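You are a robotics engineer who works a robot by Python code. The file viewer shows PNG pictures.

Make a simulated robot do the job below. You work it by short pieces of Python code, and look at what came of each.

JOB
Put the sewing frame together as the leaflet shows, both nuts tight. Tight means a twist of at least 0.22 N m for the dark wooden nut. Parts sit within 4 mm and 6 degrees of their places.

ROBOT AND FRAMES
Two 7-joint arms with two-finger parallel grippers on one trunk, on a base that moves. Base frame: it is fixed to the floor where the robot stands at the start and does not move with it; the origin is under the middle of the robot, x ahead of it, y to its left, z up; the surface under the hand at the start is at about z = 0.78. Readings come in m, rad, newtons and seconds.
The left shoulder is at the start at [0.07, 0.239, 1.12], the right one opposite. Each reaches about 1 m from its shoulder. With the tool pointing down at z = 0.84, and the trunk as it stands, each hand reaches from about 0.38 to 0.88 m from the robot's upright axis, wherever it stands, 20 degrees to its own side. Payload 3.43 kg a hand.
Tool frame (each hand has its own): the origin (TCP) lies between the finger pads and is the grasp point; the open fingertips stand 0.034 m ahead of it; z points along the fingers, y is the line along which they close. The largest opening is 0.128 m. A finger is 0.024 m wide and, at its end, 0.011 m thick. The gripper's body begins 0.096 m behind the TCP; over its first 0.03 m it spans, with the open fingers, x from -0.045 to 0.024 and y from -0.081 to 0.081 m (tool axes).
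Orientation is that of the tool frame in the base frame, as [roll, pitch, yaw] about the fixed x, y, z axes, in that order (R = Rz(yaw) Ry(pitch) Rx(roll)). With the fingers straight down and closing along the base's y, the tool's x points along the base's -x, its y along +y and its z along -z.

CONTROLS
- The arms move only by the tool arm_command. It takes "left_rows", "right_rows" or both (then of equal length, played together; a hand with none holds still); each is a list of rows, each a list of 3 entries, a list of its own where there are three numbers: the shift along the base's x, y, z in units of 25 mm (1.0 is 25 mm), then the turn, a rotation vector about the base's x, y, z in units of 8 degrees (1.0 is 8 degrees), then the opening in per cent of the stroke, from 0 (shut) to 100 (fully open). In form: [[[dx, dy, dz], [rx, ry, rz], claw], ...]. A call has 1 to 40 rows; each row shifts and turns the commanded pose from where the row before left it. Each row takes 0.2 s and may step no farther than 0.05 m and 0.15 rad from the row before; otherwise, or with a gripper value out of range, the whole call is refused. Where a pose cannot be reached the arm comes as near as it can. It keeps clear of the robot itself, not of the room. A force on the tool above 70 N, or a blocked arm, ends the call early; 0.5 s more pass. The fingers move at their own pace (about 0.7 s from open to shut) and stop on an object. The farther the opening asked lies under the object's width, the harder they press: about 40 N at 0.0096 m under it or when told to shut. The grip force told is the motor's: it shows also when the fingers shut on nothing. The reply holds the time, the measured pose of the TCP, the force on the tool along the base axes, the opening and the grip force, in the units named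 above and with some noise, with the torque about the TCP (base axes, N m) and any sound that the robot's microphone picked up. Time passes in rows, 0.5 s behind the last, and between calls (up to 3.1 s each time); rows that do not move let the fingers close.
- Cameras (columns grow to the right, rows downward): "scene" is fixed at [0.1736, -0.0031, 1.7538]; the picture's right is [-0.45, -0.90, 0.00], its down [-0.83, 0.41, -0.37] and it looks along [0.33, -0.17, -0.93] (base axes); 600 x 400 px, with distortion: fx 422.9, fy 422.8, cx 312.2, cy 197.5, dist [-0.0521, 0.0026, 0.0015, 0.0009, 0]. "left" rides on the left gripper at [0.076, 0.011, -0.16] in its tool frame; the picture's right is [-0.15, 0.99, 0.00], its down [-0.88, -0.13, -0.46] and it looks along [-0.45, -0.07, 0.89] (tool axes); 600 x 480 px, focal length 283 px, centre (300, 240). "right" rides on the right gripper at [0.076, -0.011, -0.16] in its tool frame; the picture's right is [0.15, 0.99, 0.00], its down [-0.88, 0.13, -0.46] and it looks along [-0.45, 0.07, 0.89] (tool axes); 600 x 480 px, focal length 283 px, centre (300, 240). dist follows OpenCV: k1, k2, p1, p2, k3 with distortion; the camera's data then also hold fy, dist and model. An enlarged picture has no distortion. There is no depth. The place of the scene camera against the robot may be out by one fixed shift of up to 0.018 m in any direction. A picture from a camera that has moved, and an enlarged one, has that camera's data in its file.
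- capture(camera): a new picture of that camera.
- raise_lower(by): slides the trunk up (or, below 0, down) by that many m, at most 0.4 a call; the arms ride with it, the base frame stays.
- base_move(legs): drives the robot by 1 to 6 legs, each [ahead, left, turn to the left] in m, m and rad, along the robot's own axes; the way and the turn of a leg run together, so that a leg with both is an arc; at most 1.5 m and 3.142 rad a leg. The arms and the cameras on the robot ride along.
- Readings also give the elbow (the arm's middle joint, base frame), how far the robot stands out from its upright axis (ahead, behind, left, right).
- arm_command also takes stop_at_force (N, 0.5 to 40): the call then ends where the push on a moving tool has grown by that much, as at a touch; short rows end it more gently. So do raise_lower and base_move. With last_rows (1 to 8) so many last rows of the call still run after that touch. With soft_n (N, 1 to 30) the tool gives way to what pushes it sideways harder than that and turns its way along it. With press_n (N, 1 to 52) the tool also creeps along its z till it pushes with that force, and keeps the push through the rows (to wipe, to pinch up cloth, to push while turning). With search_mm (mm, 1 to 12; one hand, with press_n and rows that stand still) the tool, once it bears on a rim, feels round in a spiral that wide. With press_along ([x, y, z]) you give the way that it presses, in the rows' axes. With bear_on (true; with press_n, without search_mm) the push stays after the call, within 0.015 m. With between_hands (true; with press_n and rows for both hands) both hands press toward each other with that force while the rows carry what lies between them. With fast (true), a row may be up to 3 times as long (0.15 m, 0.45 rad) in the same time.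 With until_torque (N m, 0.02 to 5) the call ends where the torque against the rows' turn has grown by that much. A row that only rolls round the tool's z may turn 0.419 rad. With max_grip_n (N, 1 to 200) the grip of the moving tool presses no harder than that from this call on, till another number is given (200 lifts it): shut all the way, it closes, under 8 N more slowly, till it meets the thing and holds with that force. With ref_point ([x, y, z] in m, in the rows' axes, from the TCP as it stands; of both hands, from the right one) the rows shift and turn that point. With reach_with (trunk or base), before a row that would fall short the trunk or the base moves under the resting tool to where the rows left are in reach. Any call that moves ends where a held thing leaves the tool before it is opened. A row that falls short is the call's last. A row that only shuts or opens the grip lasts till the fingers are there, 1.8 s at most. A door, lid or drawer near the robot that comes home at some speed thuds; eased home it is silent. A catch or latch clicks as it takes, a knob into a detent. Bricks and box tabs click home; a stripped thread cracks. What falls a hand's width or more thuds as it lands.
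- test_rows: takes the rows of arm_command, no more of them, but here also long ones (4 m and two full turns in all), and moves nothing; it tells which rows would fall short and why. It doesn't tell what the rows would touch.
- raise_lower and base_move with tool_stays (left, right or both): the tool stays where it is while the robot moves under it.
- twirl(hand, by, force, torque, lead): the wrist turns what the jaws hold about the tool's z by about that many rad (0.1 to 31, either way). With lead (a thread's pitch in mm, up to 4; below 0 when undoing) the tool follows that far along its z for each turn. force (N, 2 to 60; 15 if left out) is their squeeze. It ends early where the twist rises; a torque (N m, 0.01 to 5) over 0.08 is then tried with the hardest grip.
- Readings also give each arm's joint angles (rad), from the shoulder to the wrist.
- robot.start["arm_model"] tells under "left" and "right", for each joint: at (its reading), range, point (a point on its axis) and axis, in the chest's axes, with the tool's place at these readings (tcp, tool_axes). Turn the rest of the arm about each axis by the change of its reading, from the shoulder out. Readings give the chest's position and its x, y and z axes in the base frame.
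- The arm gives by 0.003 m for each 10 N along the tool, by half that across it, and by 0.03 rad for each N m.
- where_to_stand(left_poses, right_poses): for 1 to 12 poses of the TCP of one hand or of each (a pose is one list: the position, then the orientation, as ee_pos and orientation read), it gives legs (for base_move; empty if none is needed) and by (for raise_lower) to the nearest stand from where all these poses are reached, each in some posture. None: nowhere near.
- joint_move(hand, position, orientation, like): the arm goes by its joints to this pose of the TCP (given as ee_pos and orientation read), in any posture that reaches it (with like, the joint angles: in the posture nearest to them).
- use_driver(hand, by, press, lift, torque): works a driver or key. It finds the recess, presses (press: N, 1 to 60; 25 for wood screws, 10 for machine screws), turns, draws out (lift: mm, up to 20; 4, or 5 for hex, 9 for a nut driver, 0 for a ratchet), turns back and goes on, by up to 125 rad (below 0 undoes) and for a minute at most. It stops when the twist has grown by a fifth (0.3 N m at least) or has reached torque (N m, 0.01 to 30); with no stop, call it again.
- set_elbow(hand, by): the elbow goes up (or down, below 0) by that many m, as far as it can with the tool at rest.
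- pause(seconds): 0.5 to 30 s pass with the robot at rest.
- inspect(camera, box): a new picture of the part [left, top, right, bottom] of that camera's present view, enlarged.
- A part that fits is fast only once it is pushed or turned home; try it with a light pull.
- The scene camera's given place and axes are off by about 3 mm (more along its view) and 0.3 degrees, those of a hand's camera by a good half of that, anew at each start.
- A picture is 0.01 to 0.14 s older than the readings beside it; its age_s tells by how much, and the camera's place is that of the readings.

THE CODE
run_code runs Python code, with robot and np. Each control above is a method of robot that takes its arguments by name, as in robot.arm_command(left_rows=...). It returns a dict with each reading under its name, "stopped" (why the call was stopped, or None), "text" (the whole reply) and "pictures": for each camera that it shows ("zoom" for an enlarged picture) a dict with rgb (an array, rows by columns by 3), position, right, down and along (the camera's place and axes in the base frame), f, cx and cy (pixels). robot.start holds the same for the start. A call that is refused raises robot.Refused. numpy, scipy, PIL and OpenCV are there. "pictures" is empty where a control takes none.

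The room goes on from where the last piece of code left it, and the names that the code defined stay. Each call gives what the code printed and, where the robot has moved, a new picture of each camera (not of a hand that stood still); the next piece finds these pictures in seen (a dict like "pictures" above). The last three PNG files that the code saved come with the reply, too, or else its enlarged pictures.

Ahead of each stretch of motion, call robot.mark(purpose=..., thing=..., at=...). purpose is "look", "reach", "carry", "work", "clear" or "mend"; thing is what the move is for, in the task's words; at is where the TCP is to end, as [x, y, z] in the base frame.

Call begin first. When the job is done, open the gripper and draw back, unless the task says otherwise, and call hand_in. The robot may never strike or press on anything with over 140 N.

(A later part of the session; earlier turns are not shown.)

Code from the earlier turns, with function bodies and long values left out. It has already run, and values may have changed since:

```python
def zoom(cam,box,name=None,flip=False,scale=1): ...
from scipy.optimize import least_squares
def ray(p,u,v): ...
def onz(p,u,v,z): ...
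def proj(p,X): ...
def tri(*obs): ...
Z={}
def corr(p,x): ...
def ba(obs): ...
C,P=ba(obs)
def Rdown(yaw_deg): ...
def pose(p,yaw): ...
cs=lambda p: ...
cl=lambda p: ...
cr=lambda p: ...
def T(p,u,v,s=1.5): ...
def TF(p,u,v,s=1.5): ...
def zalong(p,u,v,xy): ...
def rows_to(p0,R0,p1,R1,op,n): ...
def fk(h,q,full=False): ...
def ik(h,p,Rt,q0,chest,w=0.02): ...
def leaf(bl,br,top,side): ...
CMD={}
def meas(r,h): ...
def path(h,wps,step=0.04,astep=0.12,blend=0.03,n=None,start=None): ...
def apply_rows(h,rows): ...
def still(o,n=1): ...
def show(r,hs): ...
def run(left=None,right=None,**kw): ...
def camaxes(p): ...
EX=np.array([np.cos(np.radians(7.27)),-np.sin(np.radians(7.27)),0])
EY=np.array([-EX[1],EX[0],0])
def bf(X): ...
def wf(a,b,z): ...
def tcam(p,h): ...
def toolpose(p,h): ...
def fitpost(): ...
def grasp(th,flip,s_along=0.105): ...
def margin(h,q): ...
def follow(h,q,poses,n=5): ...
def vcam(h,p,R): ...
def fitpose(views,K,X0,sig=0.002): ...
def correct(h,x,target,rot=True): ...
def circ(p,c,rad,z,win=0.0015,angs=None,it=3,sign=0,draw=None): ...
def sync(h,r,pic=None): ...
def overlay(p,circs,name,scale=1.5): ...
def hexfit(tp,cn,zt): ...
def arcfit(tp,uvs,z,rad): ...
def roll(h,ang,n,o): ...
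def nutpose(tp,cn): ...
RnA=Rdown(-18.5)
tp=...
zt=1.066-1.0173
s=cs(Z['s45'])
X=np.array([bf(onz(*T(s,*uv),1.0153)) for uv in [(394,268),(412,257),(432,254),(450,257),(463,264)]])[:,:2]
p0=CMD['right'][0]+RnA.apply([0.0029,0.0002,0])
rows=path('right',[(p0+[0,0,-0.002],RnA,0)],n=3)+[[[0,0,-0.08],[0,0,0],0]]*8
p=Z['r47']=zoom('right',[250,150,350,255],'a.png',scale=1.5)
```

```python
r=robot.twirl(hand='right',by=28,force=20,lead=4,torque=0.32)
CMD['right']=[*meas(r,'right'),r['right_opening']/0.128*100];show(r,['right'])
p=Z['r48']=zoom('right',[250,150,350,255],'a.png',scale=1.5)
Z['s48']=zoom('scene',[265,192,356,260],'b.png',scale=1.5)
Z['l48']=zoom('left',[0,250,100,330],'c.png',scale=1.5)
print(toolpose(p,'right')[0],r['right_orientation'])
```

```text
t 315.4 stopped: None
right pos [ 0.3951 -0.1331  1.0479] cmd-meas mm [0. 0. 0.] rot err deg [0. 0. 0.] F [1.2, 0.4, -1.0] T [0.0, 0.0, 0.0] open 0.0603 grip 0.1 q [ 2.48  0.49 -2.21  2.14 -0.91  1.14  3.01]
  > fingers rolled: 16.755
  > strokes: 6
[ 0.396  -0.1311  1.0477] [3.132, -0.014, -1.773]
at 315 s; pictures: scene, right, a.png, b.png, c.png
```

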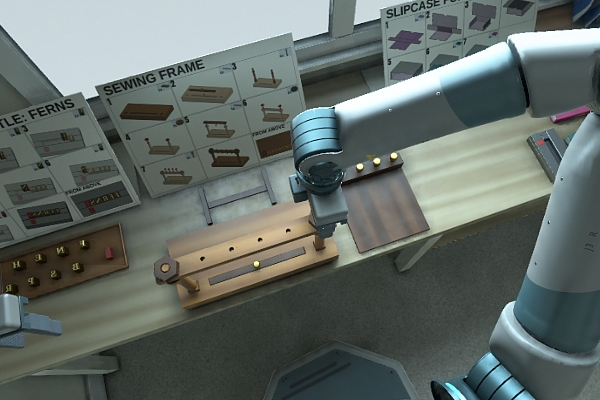

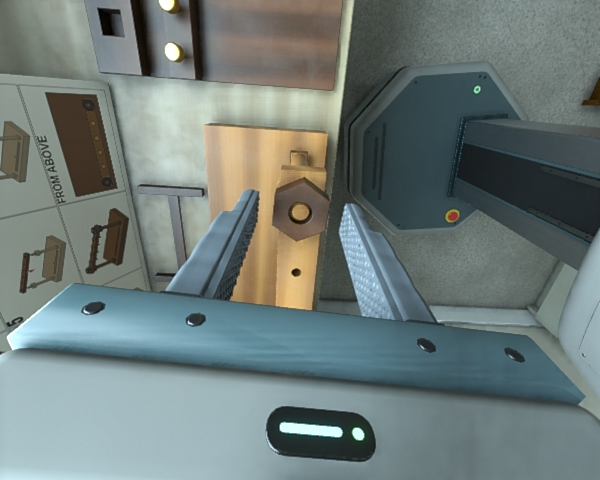

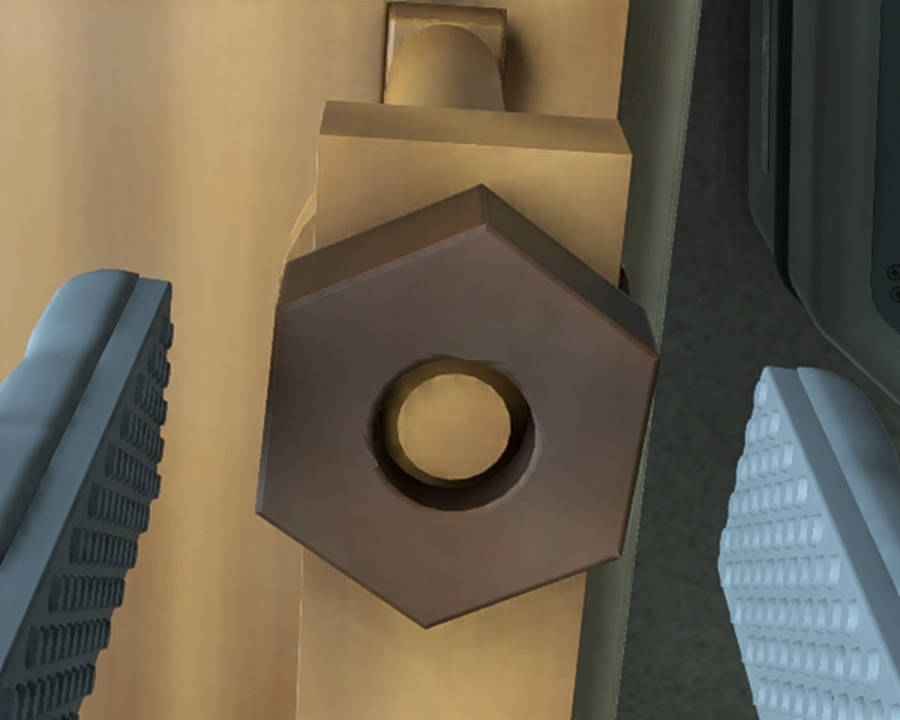

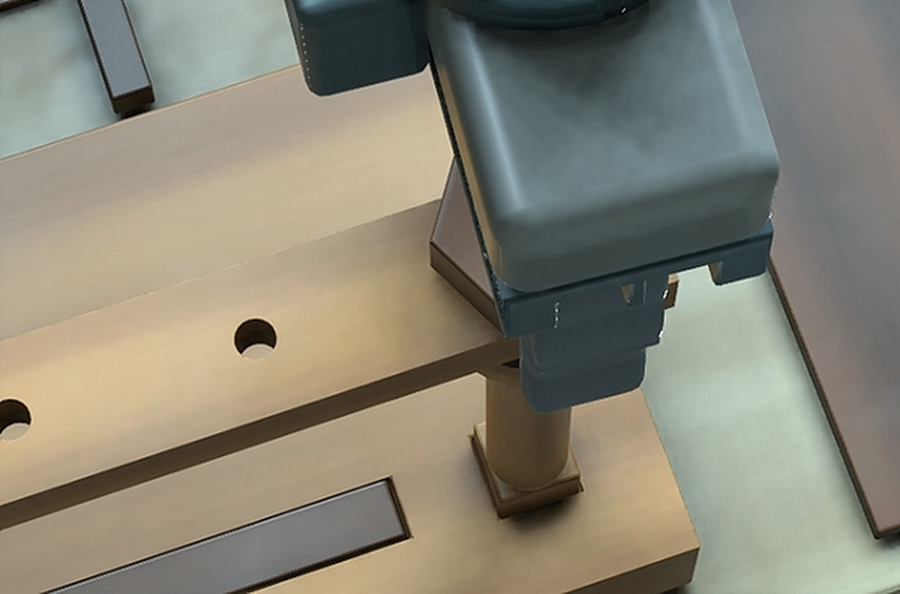

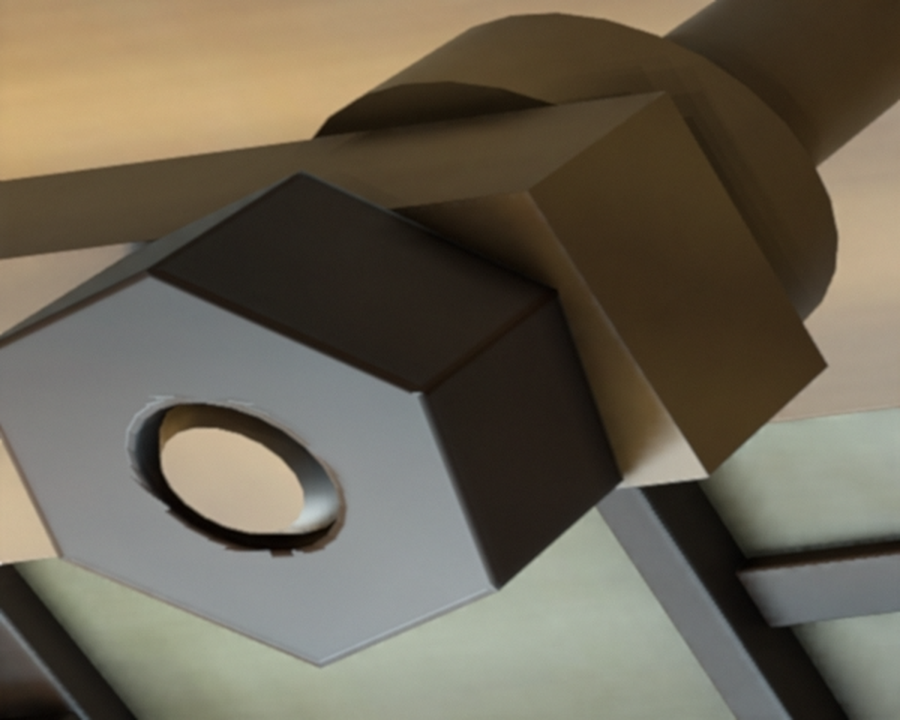

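```python
r=robot.twirl(hand='right',by=10,force=20,lead=4,torque=0.32)
CMD['right']=[*meas(r,'right'),r['right_opening']/0.128*100];show(r,['right'])
p=Z['r49']=zoom('right',[250,150,350,255],'a.png',scale=1.5)
Z['s49']=zoom('scene',[265,192,356,260],'b.png',scale=1.5)
Z['l49']=zoom('left',[0,250,100,330],'c.png',scale=1.5)
print(toolpose(p,'right')[0],r['right_orientation'])
```

```text
t 349.9 stopped: the twist at the wrist rose to the torque asked for
right pos [ 0.3938 -0.1329  1.0451] cmd-meas mm [0. 0. 0.] rot err deg [0. 0. 0.] F [-0.3, -0.4, 0.0] T [0.03, -0.02, 0.01] open 0.0601 grip 0.1 q [ 2.    0.62 -1.6   2.15 -1.15  1.59  0.96]
  > fingers rolled: 4.869
  > strokes: 4
  > stopped: the twist at the wrist rose to the torque asked for
[ 0.3943 -0.1327  1.0442] [3.127, 0.015, 0.559]
at 350 s; pictures: scene, right, a.png, b.png, c.png
```

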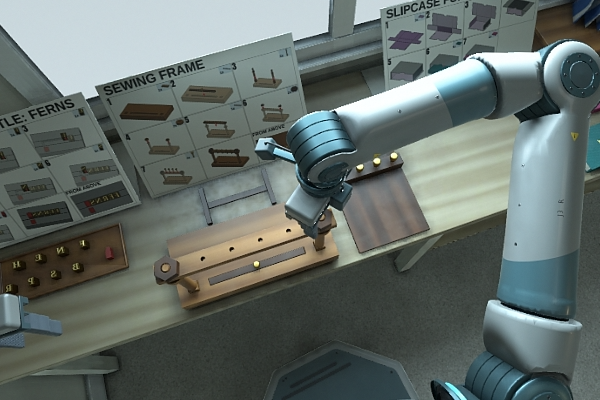

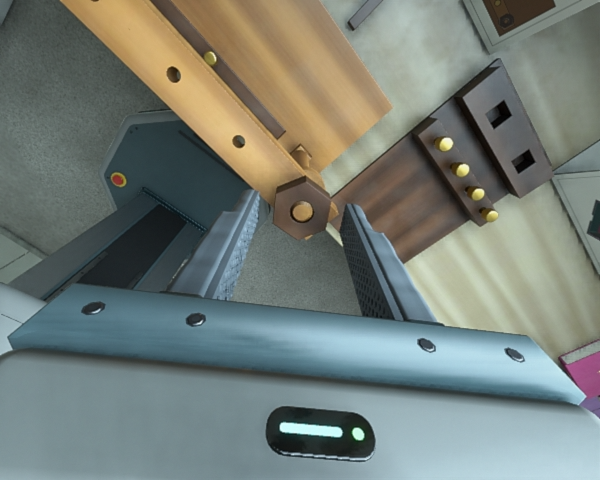

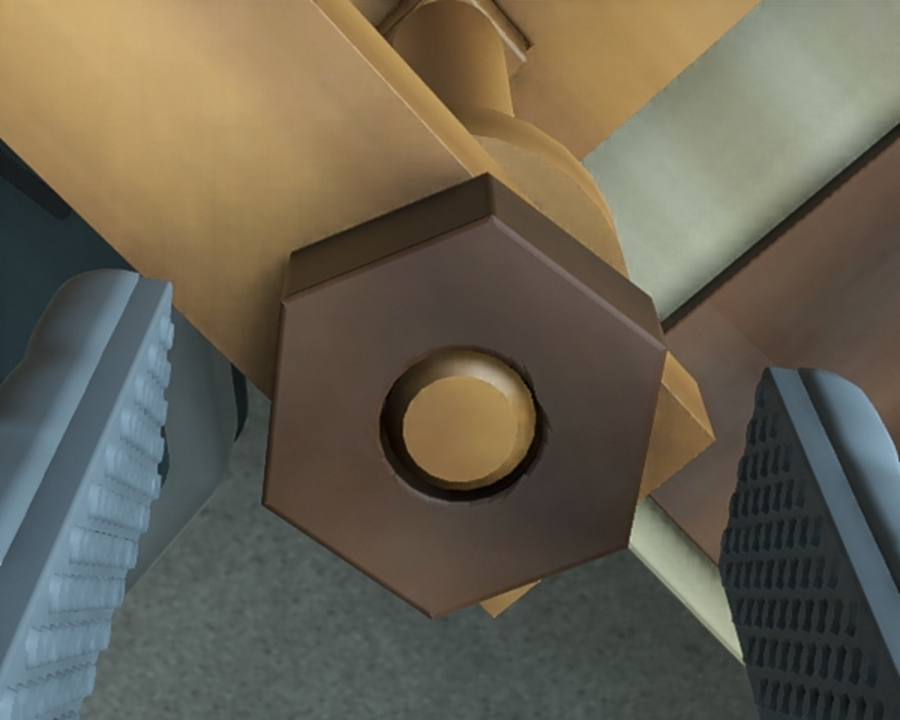

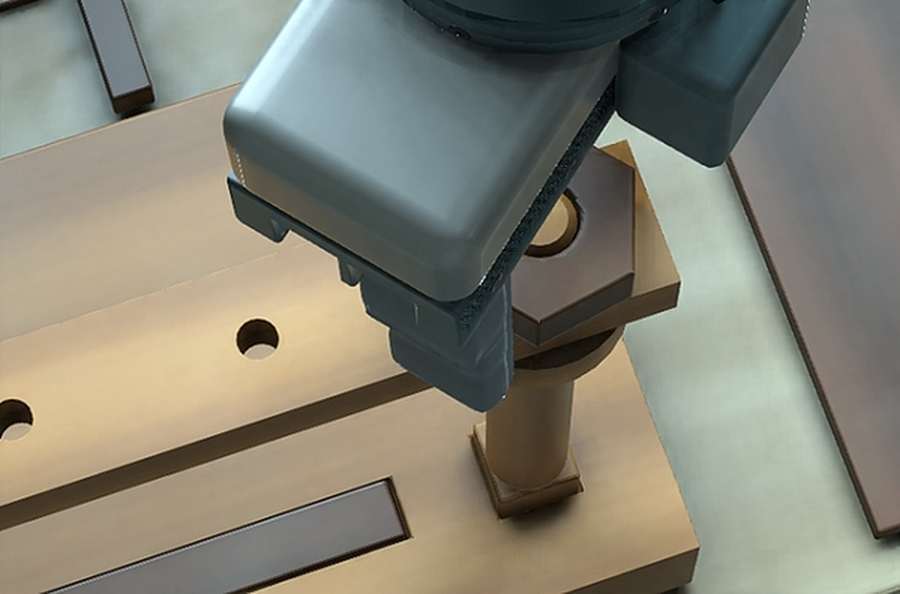

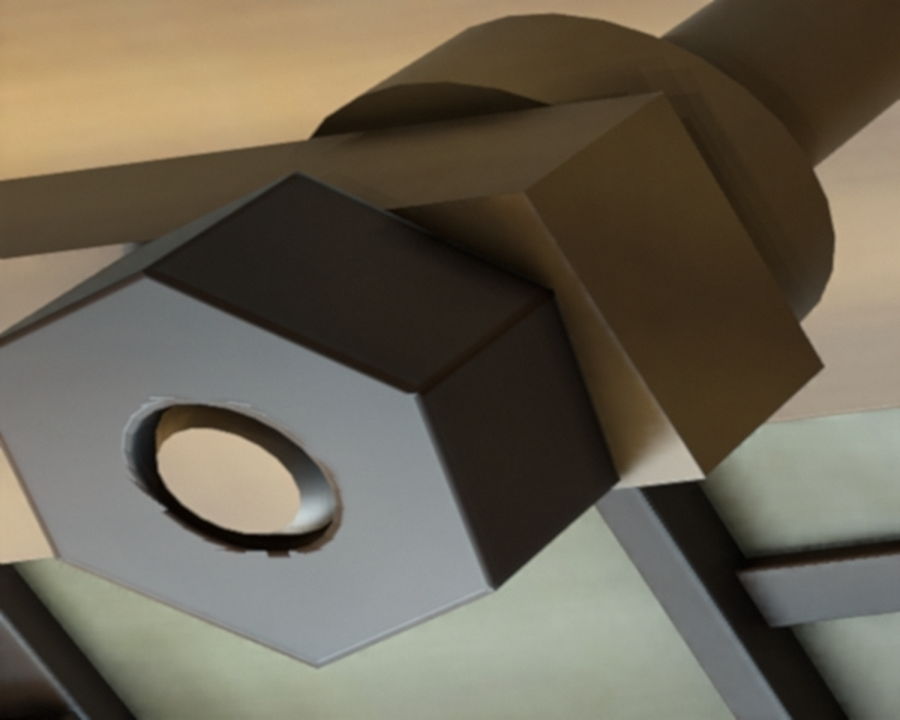

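```python
robot.mark(purpose='clear',thing='second nut',at=[0.40,-0.14,1.085])
p0,R0,o=CMD['right'];Rr=Rdown(-7.3)
PEG={k:np.array([P[k][0]-0.0012,P[k][1]-0.002,0]) for k in ('P1','P2','P3','P4')}
rows=path('right',[(p0+[0,0,0.04],R0,44),([0.48,-0.22,1.07],Rdown(-70),30),(PEG['P1']+[0,0,0.98],Rr,24),(PEG['P1']+[0,0,0.897],Rr,23)],step=0.04,astep=0.125,blend=0.02)
t=robot.test_rows(right_rows=rows+[[[0,0,-1.2],[0,0,0],23]])['text'];print(len(rows),t)
if 'every row' in t:
    robot.mark(purpose='reach',thing='first peg',at=[float(PEG['P1'][0]),float(PEG['P1'][1]),0.87])
    r=run(right=rows)
    p=Z['r50']=zoom('right',[250,160,350,240],'a.png',scale=1.5)
    tp=tcam(p,'right');sync('right',r,p)
    Z['r50b']=zoom('right',[120,140,280,220],'b.png',scale=1.5)
    Z['s50']=zoom('scene',[140,195,350,315],'c.png',scale=1.5)
```

```text
24 every row is in reach
t 355.3 stopped: None
right pos [ 0.5238 -0.262   0.896 ] cmd-meas mm [-1.3  0.9  1. ] rot err deg [ 0.08 -0.53  0.35] F [-0.3, 0.3, 0.5] T [-0.03, 0.0, 0.03] open 0.0299 grip 0.1 q [ 1.58  0.83 -1.53  1.87 -1.55  1.62 -1.97]
  > right joints allow a turn about the tool's z of: [4.887, -0.873]
sync right [ 1.8 -0.2 -1.2] [-0.1   0.51 -0.39]
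at 355 s; pictures: scene, right, a.png, b.png, c.png
```

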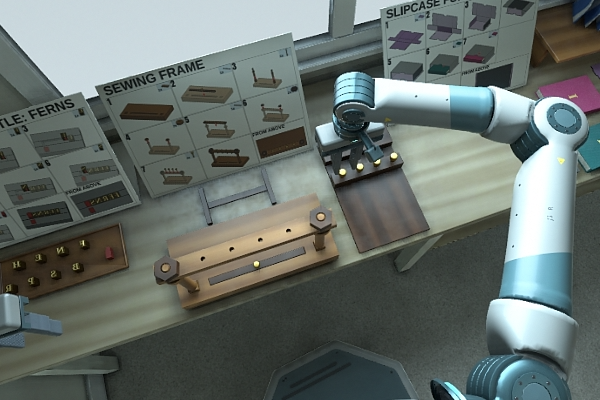

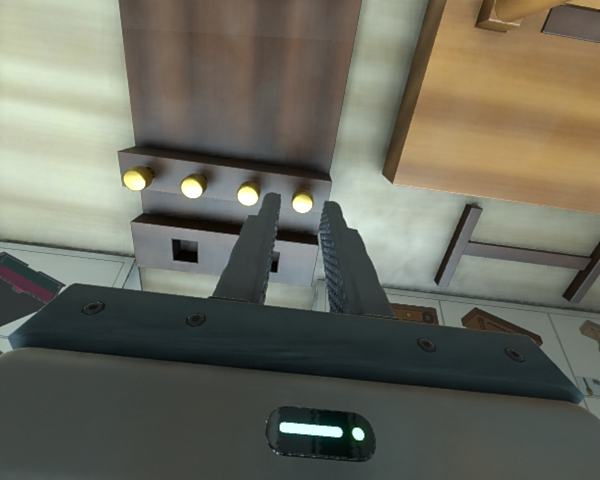

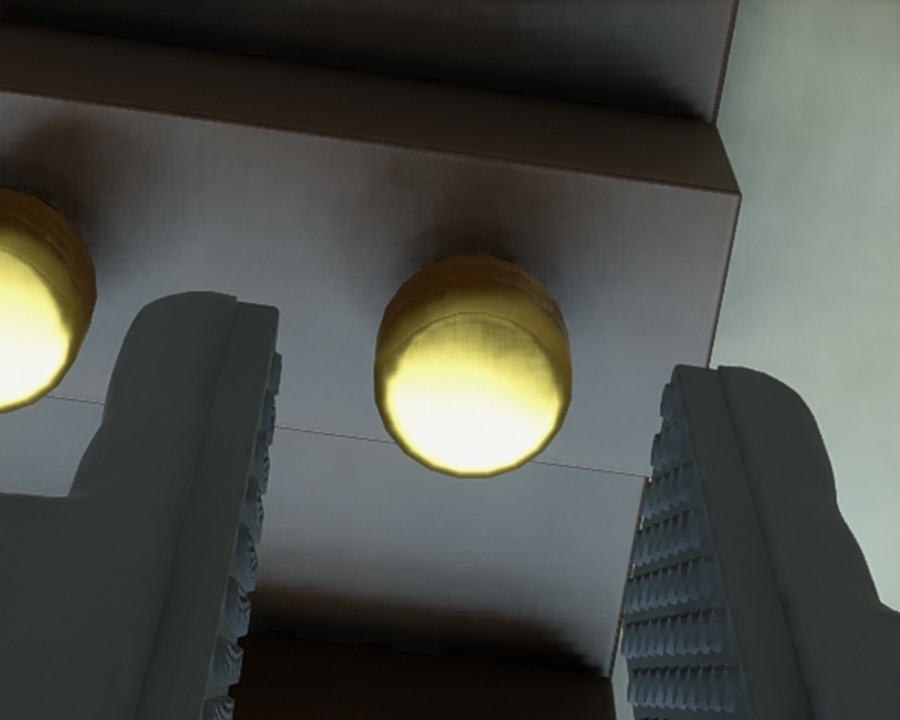

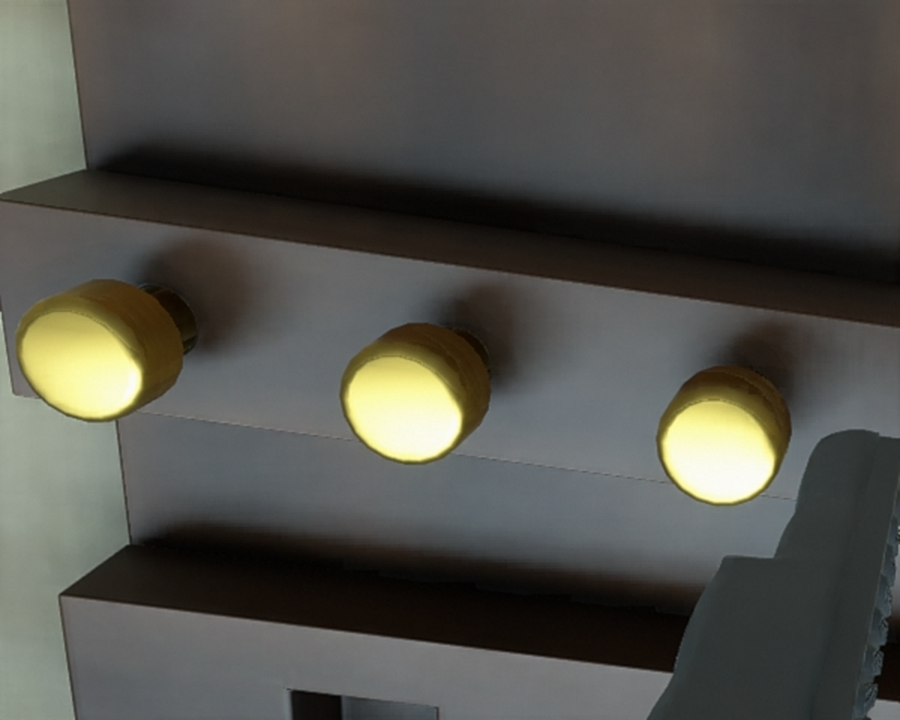

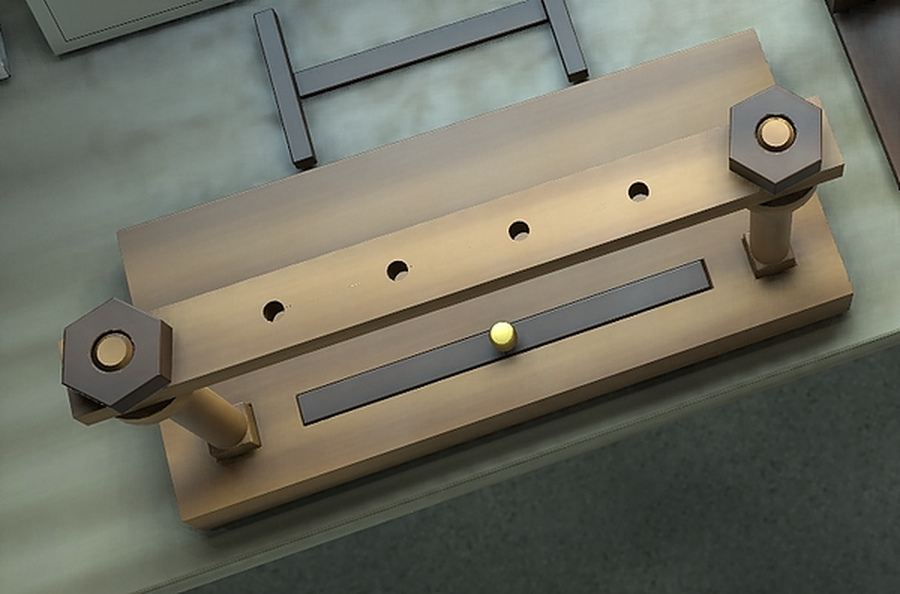

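```python
zt=CMD['right'][0][2]-0.846
c=onz(*T(tp,472,394),zt);print('top',c,'rad',np.linalg.norm(onz(*T(tp,374,375),zt+0.003)-onz(*T(tp,572,375),zt+0.003))/2)
rad=np.linalg.norm(onz(*T(tp,374,375),zt+0.003)-onz(*T(tp,572,375),zt+0.003))/2
print('near bottom',zalong(*T(tp,476,254),c[:2]+[rad,0.0005]),'far top edge',onz(*T(tp,470,478),zt+0.0015))
tb=tcam(Z['r50b'],'right')
for uv in [(720,447),(402,408),(81,364)]: print(onz(*T(tb,*uv),zt))
print('tri',tri(T(Z['r50'],472,394),T(cs(Z['s_tray']),342,304)))
# side view from the left camera earlier
l=Z['l13'];A=tri(T(l,170,528),T(cs(Z['s_tray']),342,304));print(A)
xy=A[0][:2];d=xy-l['position'][:2];d/=np.linalg.norm(d)
for n,v in (('head bottom near',479),('head top near',513)): print(n,zalong(*T(l,170,v),xy-d*0.0082))
print('shaft foot',zalong(*T(l,173,448),xy-d*0.0038),'shaft dia',np.linalg.norm(zalong(*T(l,158,465),xy)-zalong(*T(l,187,465),xy)),'head dia',np.linalg.norm(zalong(*T(l,135,505),xy)-zalong(*T(l,203,505),xy)))
s=cs(Z['s50']);HOLE=[]
for uv in [(273.5,311),(398,270.5),(519,230.5),(638.5,191)]:
    X=circ(s,onz(*T(s,*uv),1.001),0.004,1.001,win=0.001)[0];HOLE.append(X);print(bf(X),X)
print('posts',bf(onz(*T(s,111,350),1.0173)),bf(onz(*T(s,775,132),1.0173)))
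```

```text
top [0.0014 0.0021 0.0498] rad 0.00869932473253523
near bottom [0.0098 0.0013 0.0631] far top edge [-0.007   0.0033  0.0513]
[ 0.0018 -0.0404  0.0498]
[ 0.0009 -0.0834  0.0498]
[ 0.0007 -0.1258  0.0498]
tri (array([ 0.5227, -0.2585,  0.8477]), [0.13, 0.13])
(array([ 0.5245, -0.2618,  0.8406]), [1.62, 1.62])
head bottom near [ 0.5166 -0.2585  0.829 ]
head top near [ 0.517  -0.258   0.8395]
shaft foot [ 0.5202 -0.261   0.8167] shaft dia 0.00828336376287513 head dia 0.018956766155048557
[  -0.    80.5 1001. ] [0.4222 0.0889 1.001 ]
[   0.    26.9 1001. ] [0.4154 0.0357 1.001 ]
[  -0.1  -26.8 1001. ] [ 0.4085 -0.0176  1.001 ]
[  -0.2  -80.7 1001. ] [ 0.4016 -0.071   1.001 ]
posts [   1.   144.5 1017.3] [   1.1 -143.2 1017.3]
at 355 s; pictures: none, as the robot has not moved
```

```python
p0=CMD['right'][0]+Rr.apply([-0.001,0.0017,0.028])
r=run(right=path('right',[(p0,Rr,20)],step=0.018)+still(0,1))
if 0.014<r['right_opening']<0.02:
    Z['r51']=zoom('right',[265,175,335,245],'a.png',scale=1.5)
    robot.mark(purpose='carry',thing='first peg into the crossbar',at=[0.422,0.090,1.04])
    r=run(right=[[[0,0,0.35],[0,0,0],0]]*5)
    Z['r52']=zoom('right',[265,175,335,245],'b.png',scale=1.5)
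    Z['s52']=zoom('scene',[320,145,386,189],'c.png',scale=1.5)
```

```text
t 356.6 stopped: None
right pos [ 0.5251 -0.2588  0.8697] cmd-meas mm [ 0.4 -1.  -1.9] rot err deg [-0.13  0.19 -0.33] F [-0.5, -0.3, 1.8] T [0.02, -0.06, 0.01] open 0.0162 grip 40.3 q [ 1.53  0.83 -1.54  1.88 -1.6   1.57 -1.98]
  > right joints allow a turn about the tool's z of: [4.887, -0.873]
t 358.4 stopped: None
right pos [ 0.5232 -0.2605  0.9135] cmd-meas mm [ 2.3  0.7 -2. ] rot err deg [-0.14  0.08 -0.33] F [-0.1, 0.8, 0.3] T [-0.02, 0.04, 0.0] open 0.0162 grip 40.6 q [ 1.61  0.83 -1.53  1.87 -1.52  1.63 -1.97]
  > right joints allow a turn about the tool's z of: [4.887, -0.873]
at 358 s; pictures: scene, right, a.png, b.png, c.png
```

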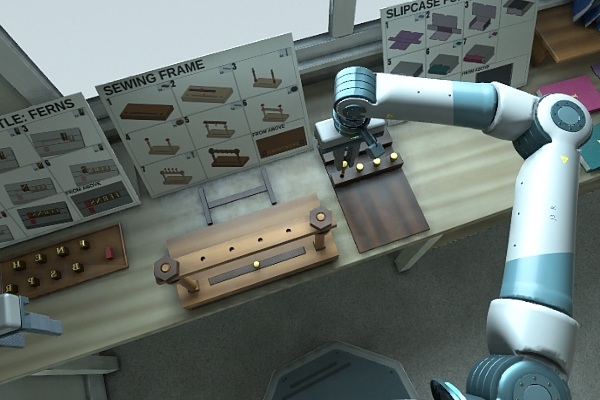

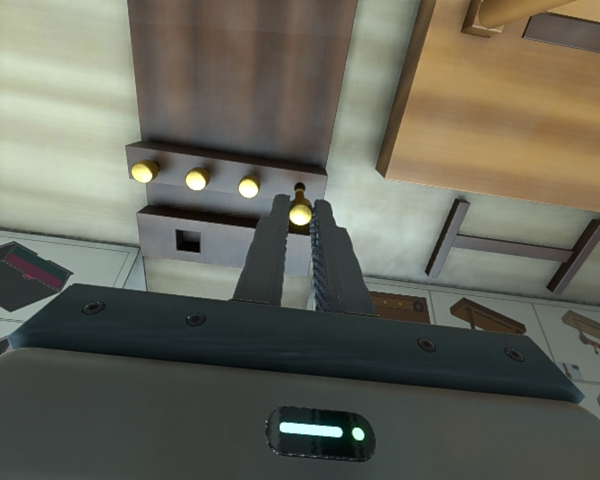

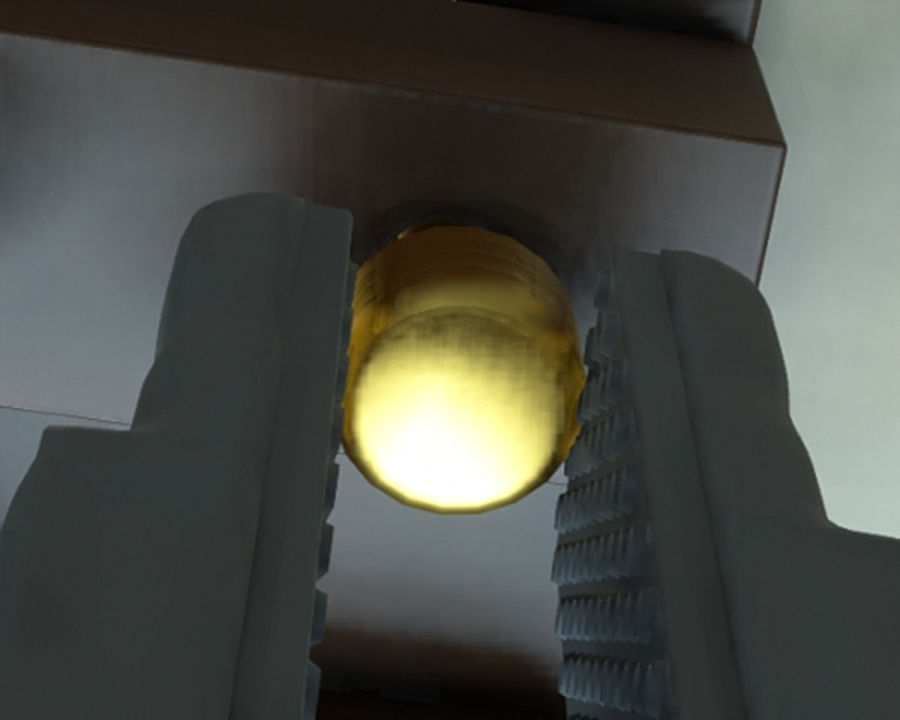

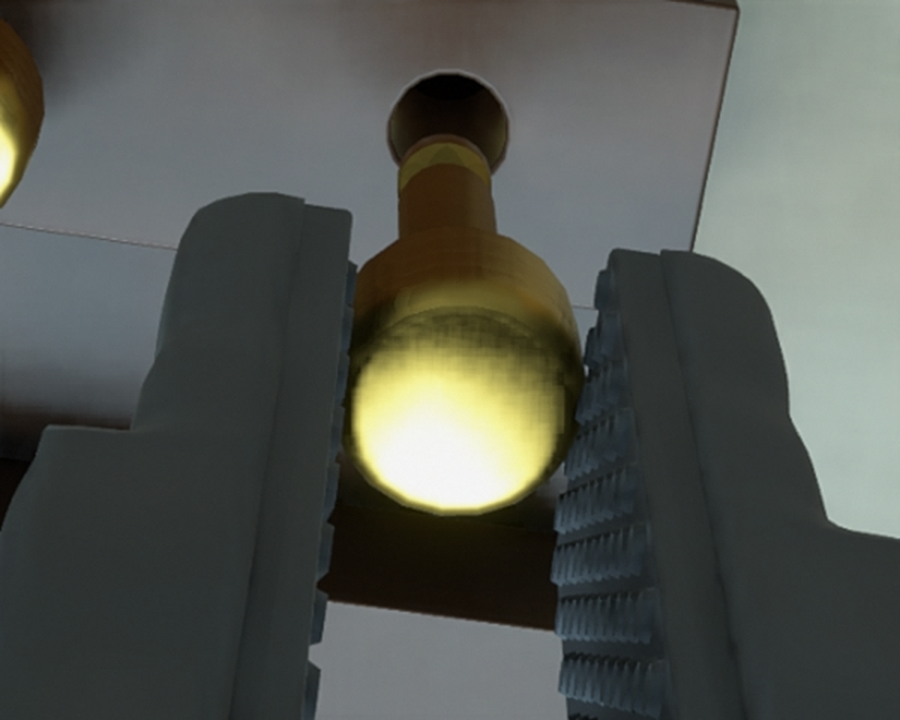

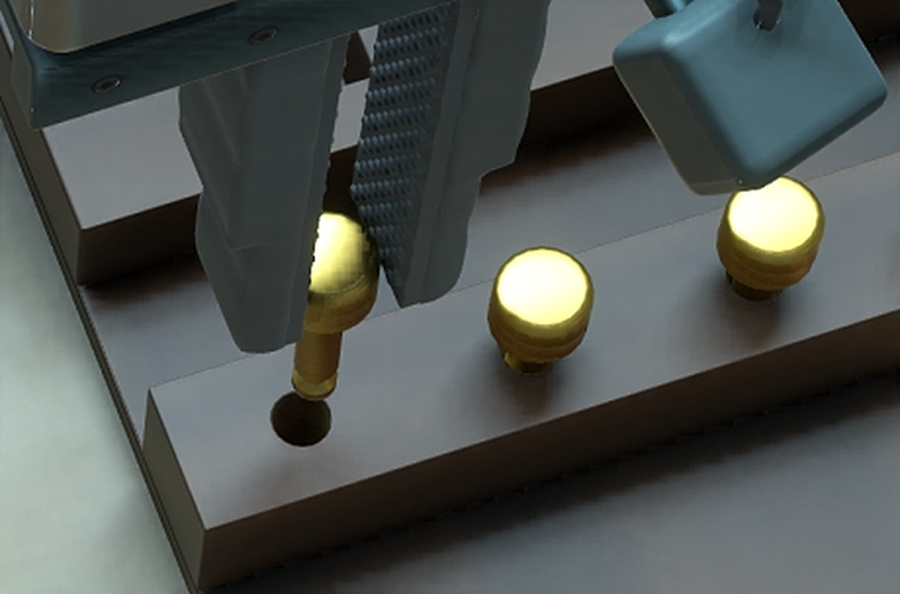

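```python
TG=np.array([0.4240,0.090,0])
rows=path('right',[([0.515,-0.21,1.03],Rr,0),([0.455,0.04,1.10],Rr,0),(TG+[0,0,1.097],Rr,0),(TG+[0,0,1.079],Rr,0)],step=0.035,blend=0.022)
t=robot.test_rows(right_rows=rows)['text'];print(len(rows),t)
if 'every row' in t:
    r=run(right=rows)
    p=Z['r53']=zoom('right',[265,165,335,235],'a.png',scale=1.5);tp=tcam(p,'right')
    Z['r53b']=zoom('right',[60,140,340,240],'b.png',scale=1.5)
    Z['s53']=zoom('scene',[170,232,236,276],'c.png',scale=1.5)
    print(toolpose(p,'right')[0])
```

```text
15 every row is in reach
t 361.8 stopped: None
right pos [0.4231 0.0907 1.0819] cmd-meas mm [ 0.9 -0.7 -2.9] rot err deg [-0.03  0.06 -0.22] F [-0.1, -0.1, -0.9] T [0.03, -0.04, -0.05] open 0.0162 grip 40.1 q [ 1.91  0.09 -1.42  1.69 -1.22  1.7  -1.37]
  > right joints allow a turn about the tool's z of: [5.236, -1.571]
[0.4247 0.0913 1.0808]
at 362 s; pictures: scene, right, a.png, b.png, c.png
```

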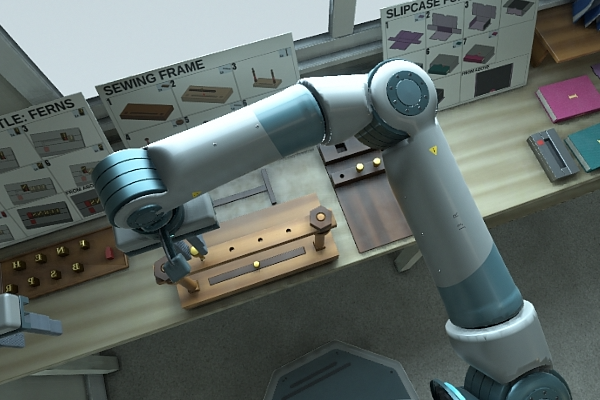

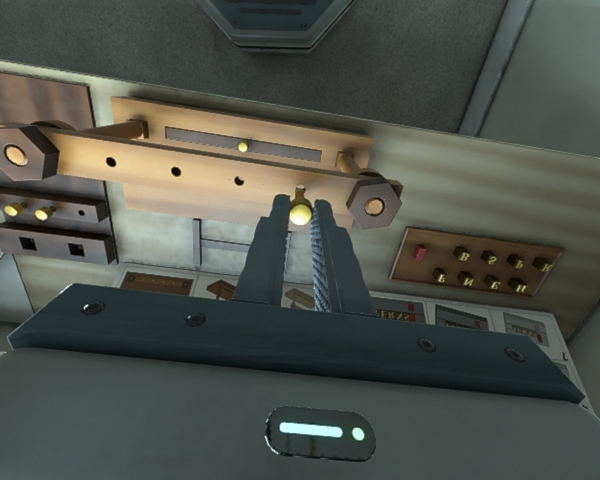

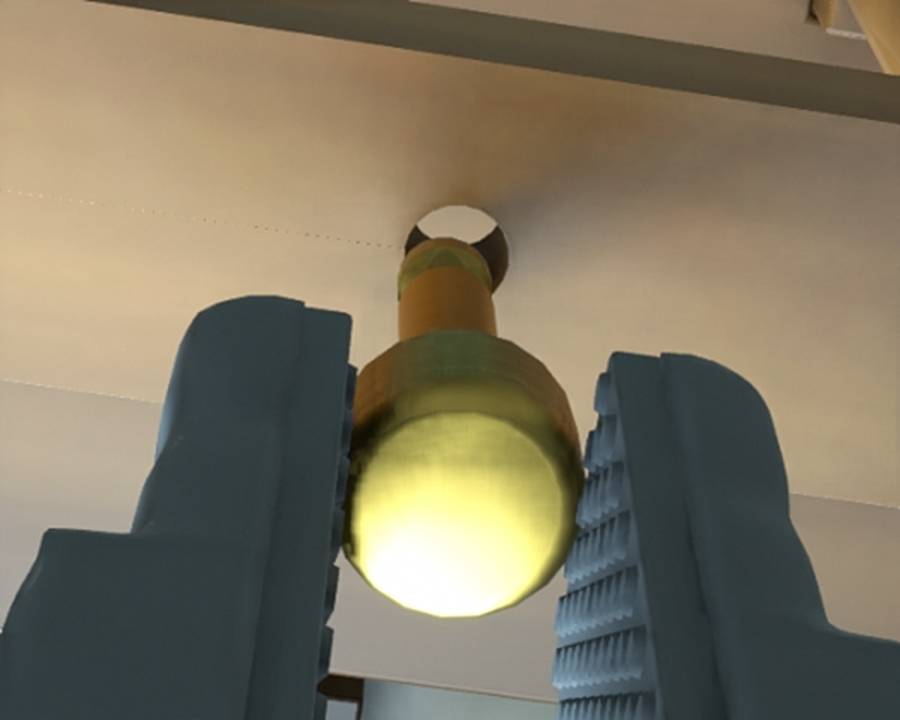

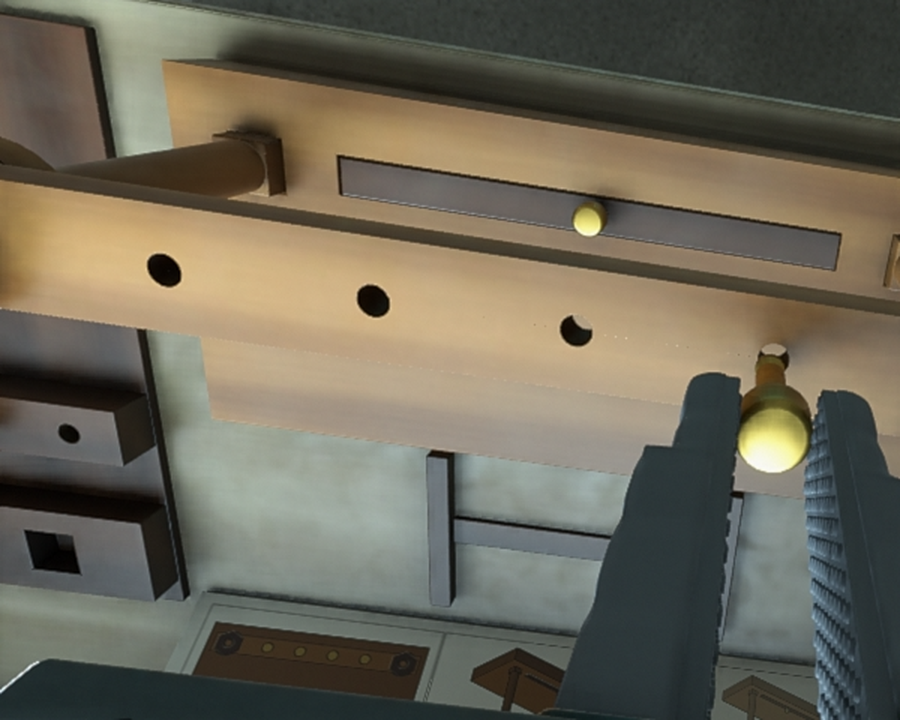

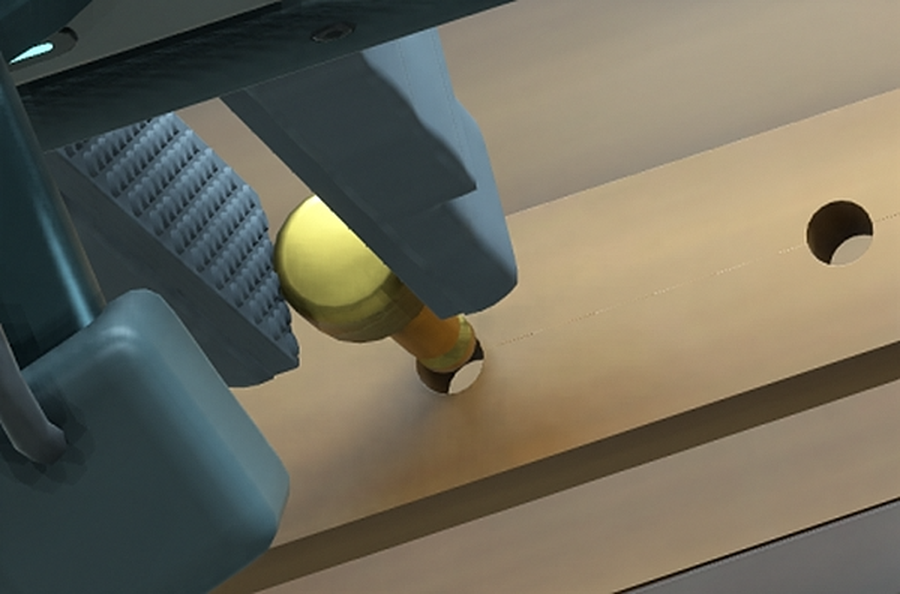

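```python
def reltip(pr,ps,hr,hs,tr,ts):
    ps=cs(ps);H=onz(*T(ps,*hs),1.001)
    o,d=ray(*T(pr,*hr));q=dict(pr);q['position']=np.array(pr['position'])+((H-o)-d*((H-o)@d))
    X,e=tri(T(q,*tr),T(ps,*ts));d=X-H
    print('tip - hole (EX,EY,z) mm',np.round([d@EX*1000,d@EY*1000,d[2]*1000],2),e,'hole',bf(H));return d
d=reltip(Z['r53'],Z['s53'],(456,255),(450,362),(445,286),(446,342))
tb=tcam(Z['r53b'],'right')
for zt in (0.078,0.081):
    H=np.array([onz(*T(tb,*uv),zt) for uv in [(164,270),(373,300.5),(576,330)]]);print(zt,H[:,:2].T,np.diff(H[:,1]),onz(*T(tp,456,255),zt))
for z in (0.066,0.069,0.072): print('bead',onz(*T(tp,445,286),z),np.linalg.norm(onz(*T(tp,398,285),z)-onz(*T(tp,492,288),z)))
print('head',onz(*T(tp,458,513),0.024))
```

```text
tip - hole (EX,EY,z) mm [ 1.85 -0.67  3.11] [0.0, 0.0] hole [  -0.    80.8 1001. ]
0.078 [[ 0.0039  0.0039  0.0039]
 [-0.1586 -0.1057 -0.0527]] [0.0529 0.053 ] [0.0038 0.0004 0.078 ]
0.081 [[ 0.003   0.0029  0.003 ]
 [-0.1604 -0.1069 -0.0532]] [0.0536 0.0536] [0.0028 0.0005 0.081 ]
bead [ 0.0047 -0.0007  0.066 ] 0.007567450469194859
bead [ 0.0038 -0.0006  0.069 ] 0.007667903351529303
bead [ 0.0028 -0.0004  0.072 ] 0.0077683562338637475
head [0.0023 0.0006 0.024 ]
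at 362 s; pictures: none, as the robot has not moved
```

```python
s=cs(Z['s53'])
for zh in (1.055,1.057,1.059):
    Hd=onz(*T(s,333,254),zh);B=zalong(*T(s,446,342),Hd[:2]);print(zh,bf(Hd),bf(B))
s=cs(Z['s52'])
H=onz(*T(s,301,419),0.8215);print('rack hole',H)
for n,uv in (('bead',(315,378)),('head top',(335,250))): print(n,zalong(*T(s,*uv),H[:2]))
print('P2 top',onz(*T(s,542,287),0.846))
t2=tcam(Z['r52'],'right');print(onz(*T(t2,448,127),0.092),onz(*T(t2,448,127),0.095))
```

```text
1.055 [   1.2   82.1 1055. ] [   2.2   80.3 1003. ]
1.057 [   0.6   81.8 1057. ] [   1.5   80.  1005.1]
1.059 [  -0.1   81.4 1059. ] [   0.8   79.6 1007.3]
rack hole [ 0.5237 -0.2594  0.8215]
bead [ 0.5229 -0.2605  0.8392]
head top [ 0.5229 -0.2604  0.8894]
P2 top [ 0.5182 -0.3024  0.846 ]
[ 0.0017 -0.      0.092 ] [0.0008 0.0001 0.095 ]
at 362 s; pictures: none, as the robot has not moved
```

```python
p0=CMD['right'][0]+EX*-0.0009+EY*0.00095
rows=path('right',[(p0,Rr,0)],n=2)+[[[0,0,-0.16],[0,0,0],0]]*12
r=run(right=rows,stop_at_force=6)
p=Z['r54']=zoom('right',[265,165,335,235],'a.png',scale=1.5)
Z['s54']=zoom('scene',[170,232,236,276],'c.png',scale=1.5)
print(toolpose(p,'right')[0])
```

```text
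t 365.3 stopped: stopped in row 14 (right hand): the force on the tool changed by as much as was asked; the commanded pose now lies on the row's line, as far along as the tool got
right pos [0.4211 0.0908 1.0384] cmd-meas mm [0. 0. 0.] rot err deg [0. 0. 0.] F [0.6, -1.6, 1.0] T [-0.06, -0.02, -0.01] open 0.0162 grip 40.4 q [ 1.85  0.09 -1.46  1.75 -1.28  1.65 -1.34]
  > right joints allow a turn about the tool's z of: [5.236, -1.571]
  > stopped in row 14 (right hand): the force on the tool changed by as much as was asked; the commanded pose now lies on the row's line, as far along as the tool got
[0.4229 0.0917 1.0385]
at 365 s; pictures: scene, right, a.png, c.png
```

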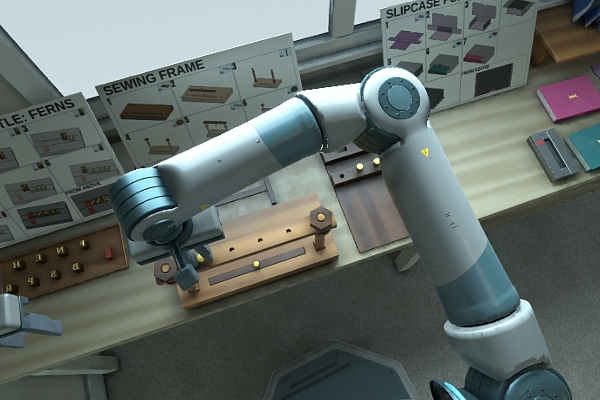

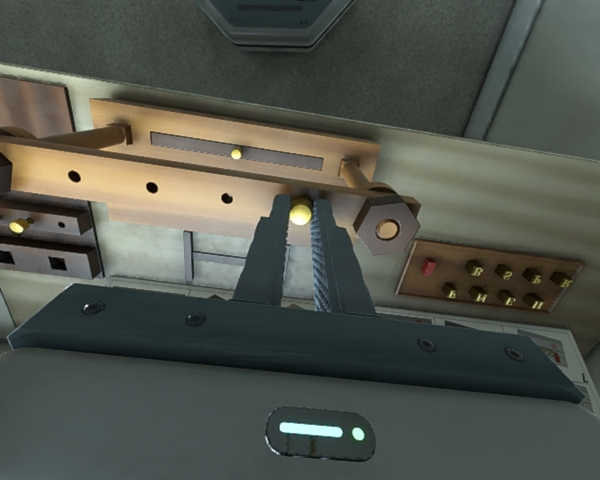

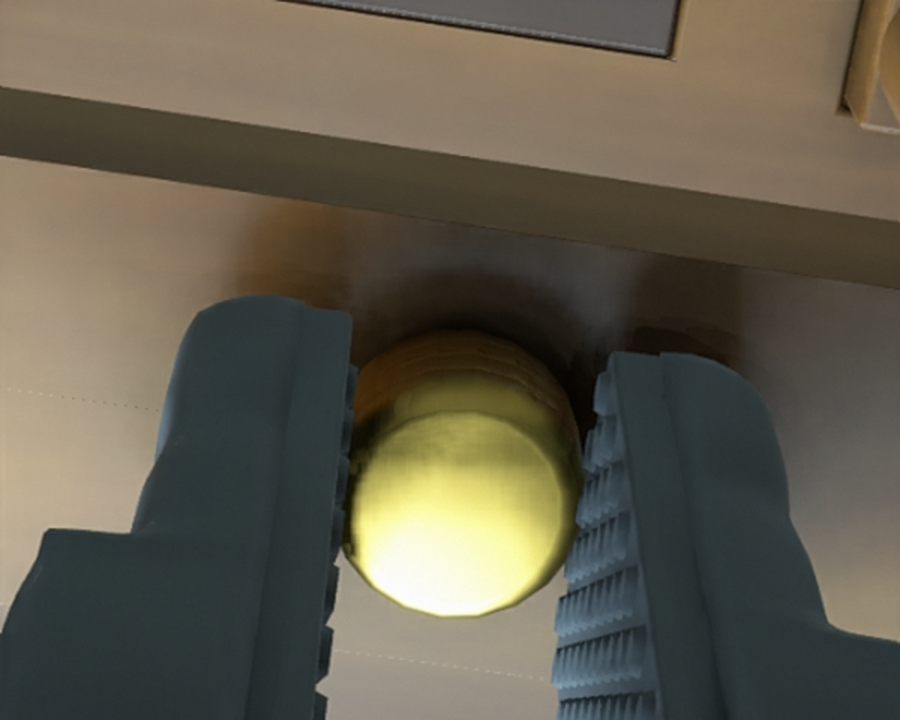

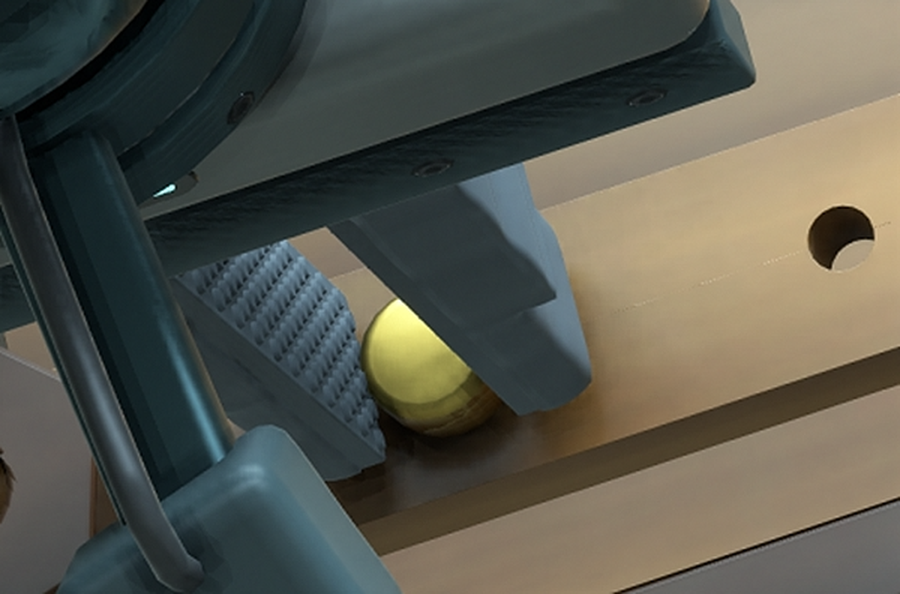

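```python
def fetch_peg(k,hole,label,zsync):
    global r
    robot.mark(purpose='clear',thing='peg',at=[float(CMD['right'][0][0]+0.02),float(CMD['right'][0][1]),1.07])
    r=run(right=still(23,1))
    G=np.array([0.5245,-0.2597,0])+np.array([*(P[k]-P['P1'])[:2],0])
    p=CMD['right'][0]
    rows=path('right',[(p+[0.003,0,0.04],Rr,23),(np.array([0.50,min(p[1]-0.12,-0.17),1.05]),Rr,23),(G+[0,0,0.96],Rr,23),(G+[0,0,0.895],Rr,23)],step=0.04,blend=0.02)
    rows+=[[[0,0,-0.64],[0,0,0],23],[[0,0,-0.4],[0,0,0],23]]
    t=robot.test_rows(right_rows=rows)['text']
    if 'every row' not in t: print(t);return False
    robot.mark(purpose='reach',thing=label,at=[float(G[0]),float(G[1]),0.869])
    r=run(right=rows)
    if r['stopped']: return False
    Z['pg']=zoom('right',[265,175,335,245],'a.png',scale=1.5)
    return True
def carry_peg(hole,label,off=(0,0)):
    global r
    r=run(right=still(0,1))
    if not 0.014<r['right_opening']<0.02: return False
    robot.mark(purpose='carry',thing=label+' into the crossbar',at=[float(hole[0]),float(hole[1]),1.038])
    p=CMD['right'][0];TG=np.array([hole[0]+off[0],hole[1]+off[1],0])
    rows=[[[0,0,0.35],[0,0,0],0]]*2+[[[0,0,0.5],[0,0,0],0]]*3
    p1=p+[0,0,0.055]
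    rows+=path('right',[([p[0]-0.005,p[1]+0.03,1.02],Rr,0),(TG+[0.04,-0.035,1.10],Rr,0),(TG+[0,0,1.098],Rr,0),(TG+[0,0,1.082],Rr,0)],step=0.035,blend=0.02,start=[p1,Rr,0])
    t=robot.test_rows(right_rows=rows)['text']
    if 'every row' not in t: print(t);return False
    r=run(right=rows);return not r['stopped']
sync('right',r,p)
fetch_peg('P2',HOLE[1],'second peg',None)
print(toolpose(Z['pg'],'right')[0])
```

```text
sync right [0.9 0.4 0.1] [-0.06  0.04 -0.09]
t 366.2 stopped: None
right pos [0.4218 0.0926 1.0378] cmd-meas mm [ 0.2 -1.4  0.7] rot err deg [ 0.06  0.02 -0.09] F [1.5, 0.1, 0.3] T [0.05, 0.0, 0.02] open 0.0296 grip 0.0 q [ 1.85  0.09 -1.46  1.74 -1.28  1.65 -1.34]
  > right joints allow a turn about the tool's z of: [5.236, -1.571]
t 370.4 stopped: None
right pos [ 0.5193 -0.303   0.8684] cmd-meas mm [-0.9  0.3  0.6] rot err deg [-0.35  0.27 -0.28] F [0.2, -1.0, 0.7] T [-0.02, -0.01, 0.02] open 0.0296 grip 0.1 q [ 1.52  0.93 -1.54  1.88 -1.61  1.57 -2.06]
  > right joints allow a turn about the tool's z of: [5.061, -0.873]
[ 0.52   -0.3043  0.8677]
at 370 s; pictures: scene, right, a.png
```

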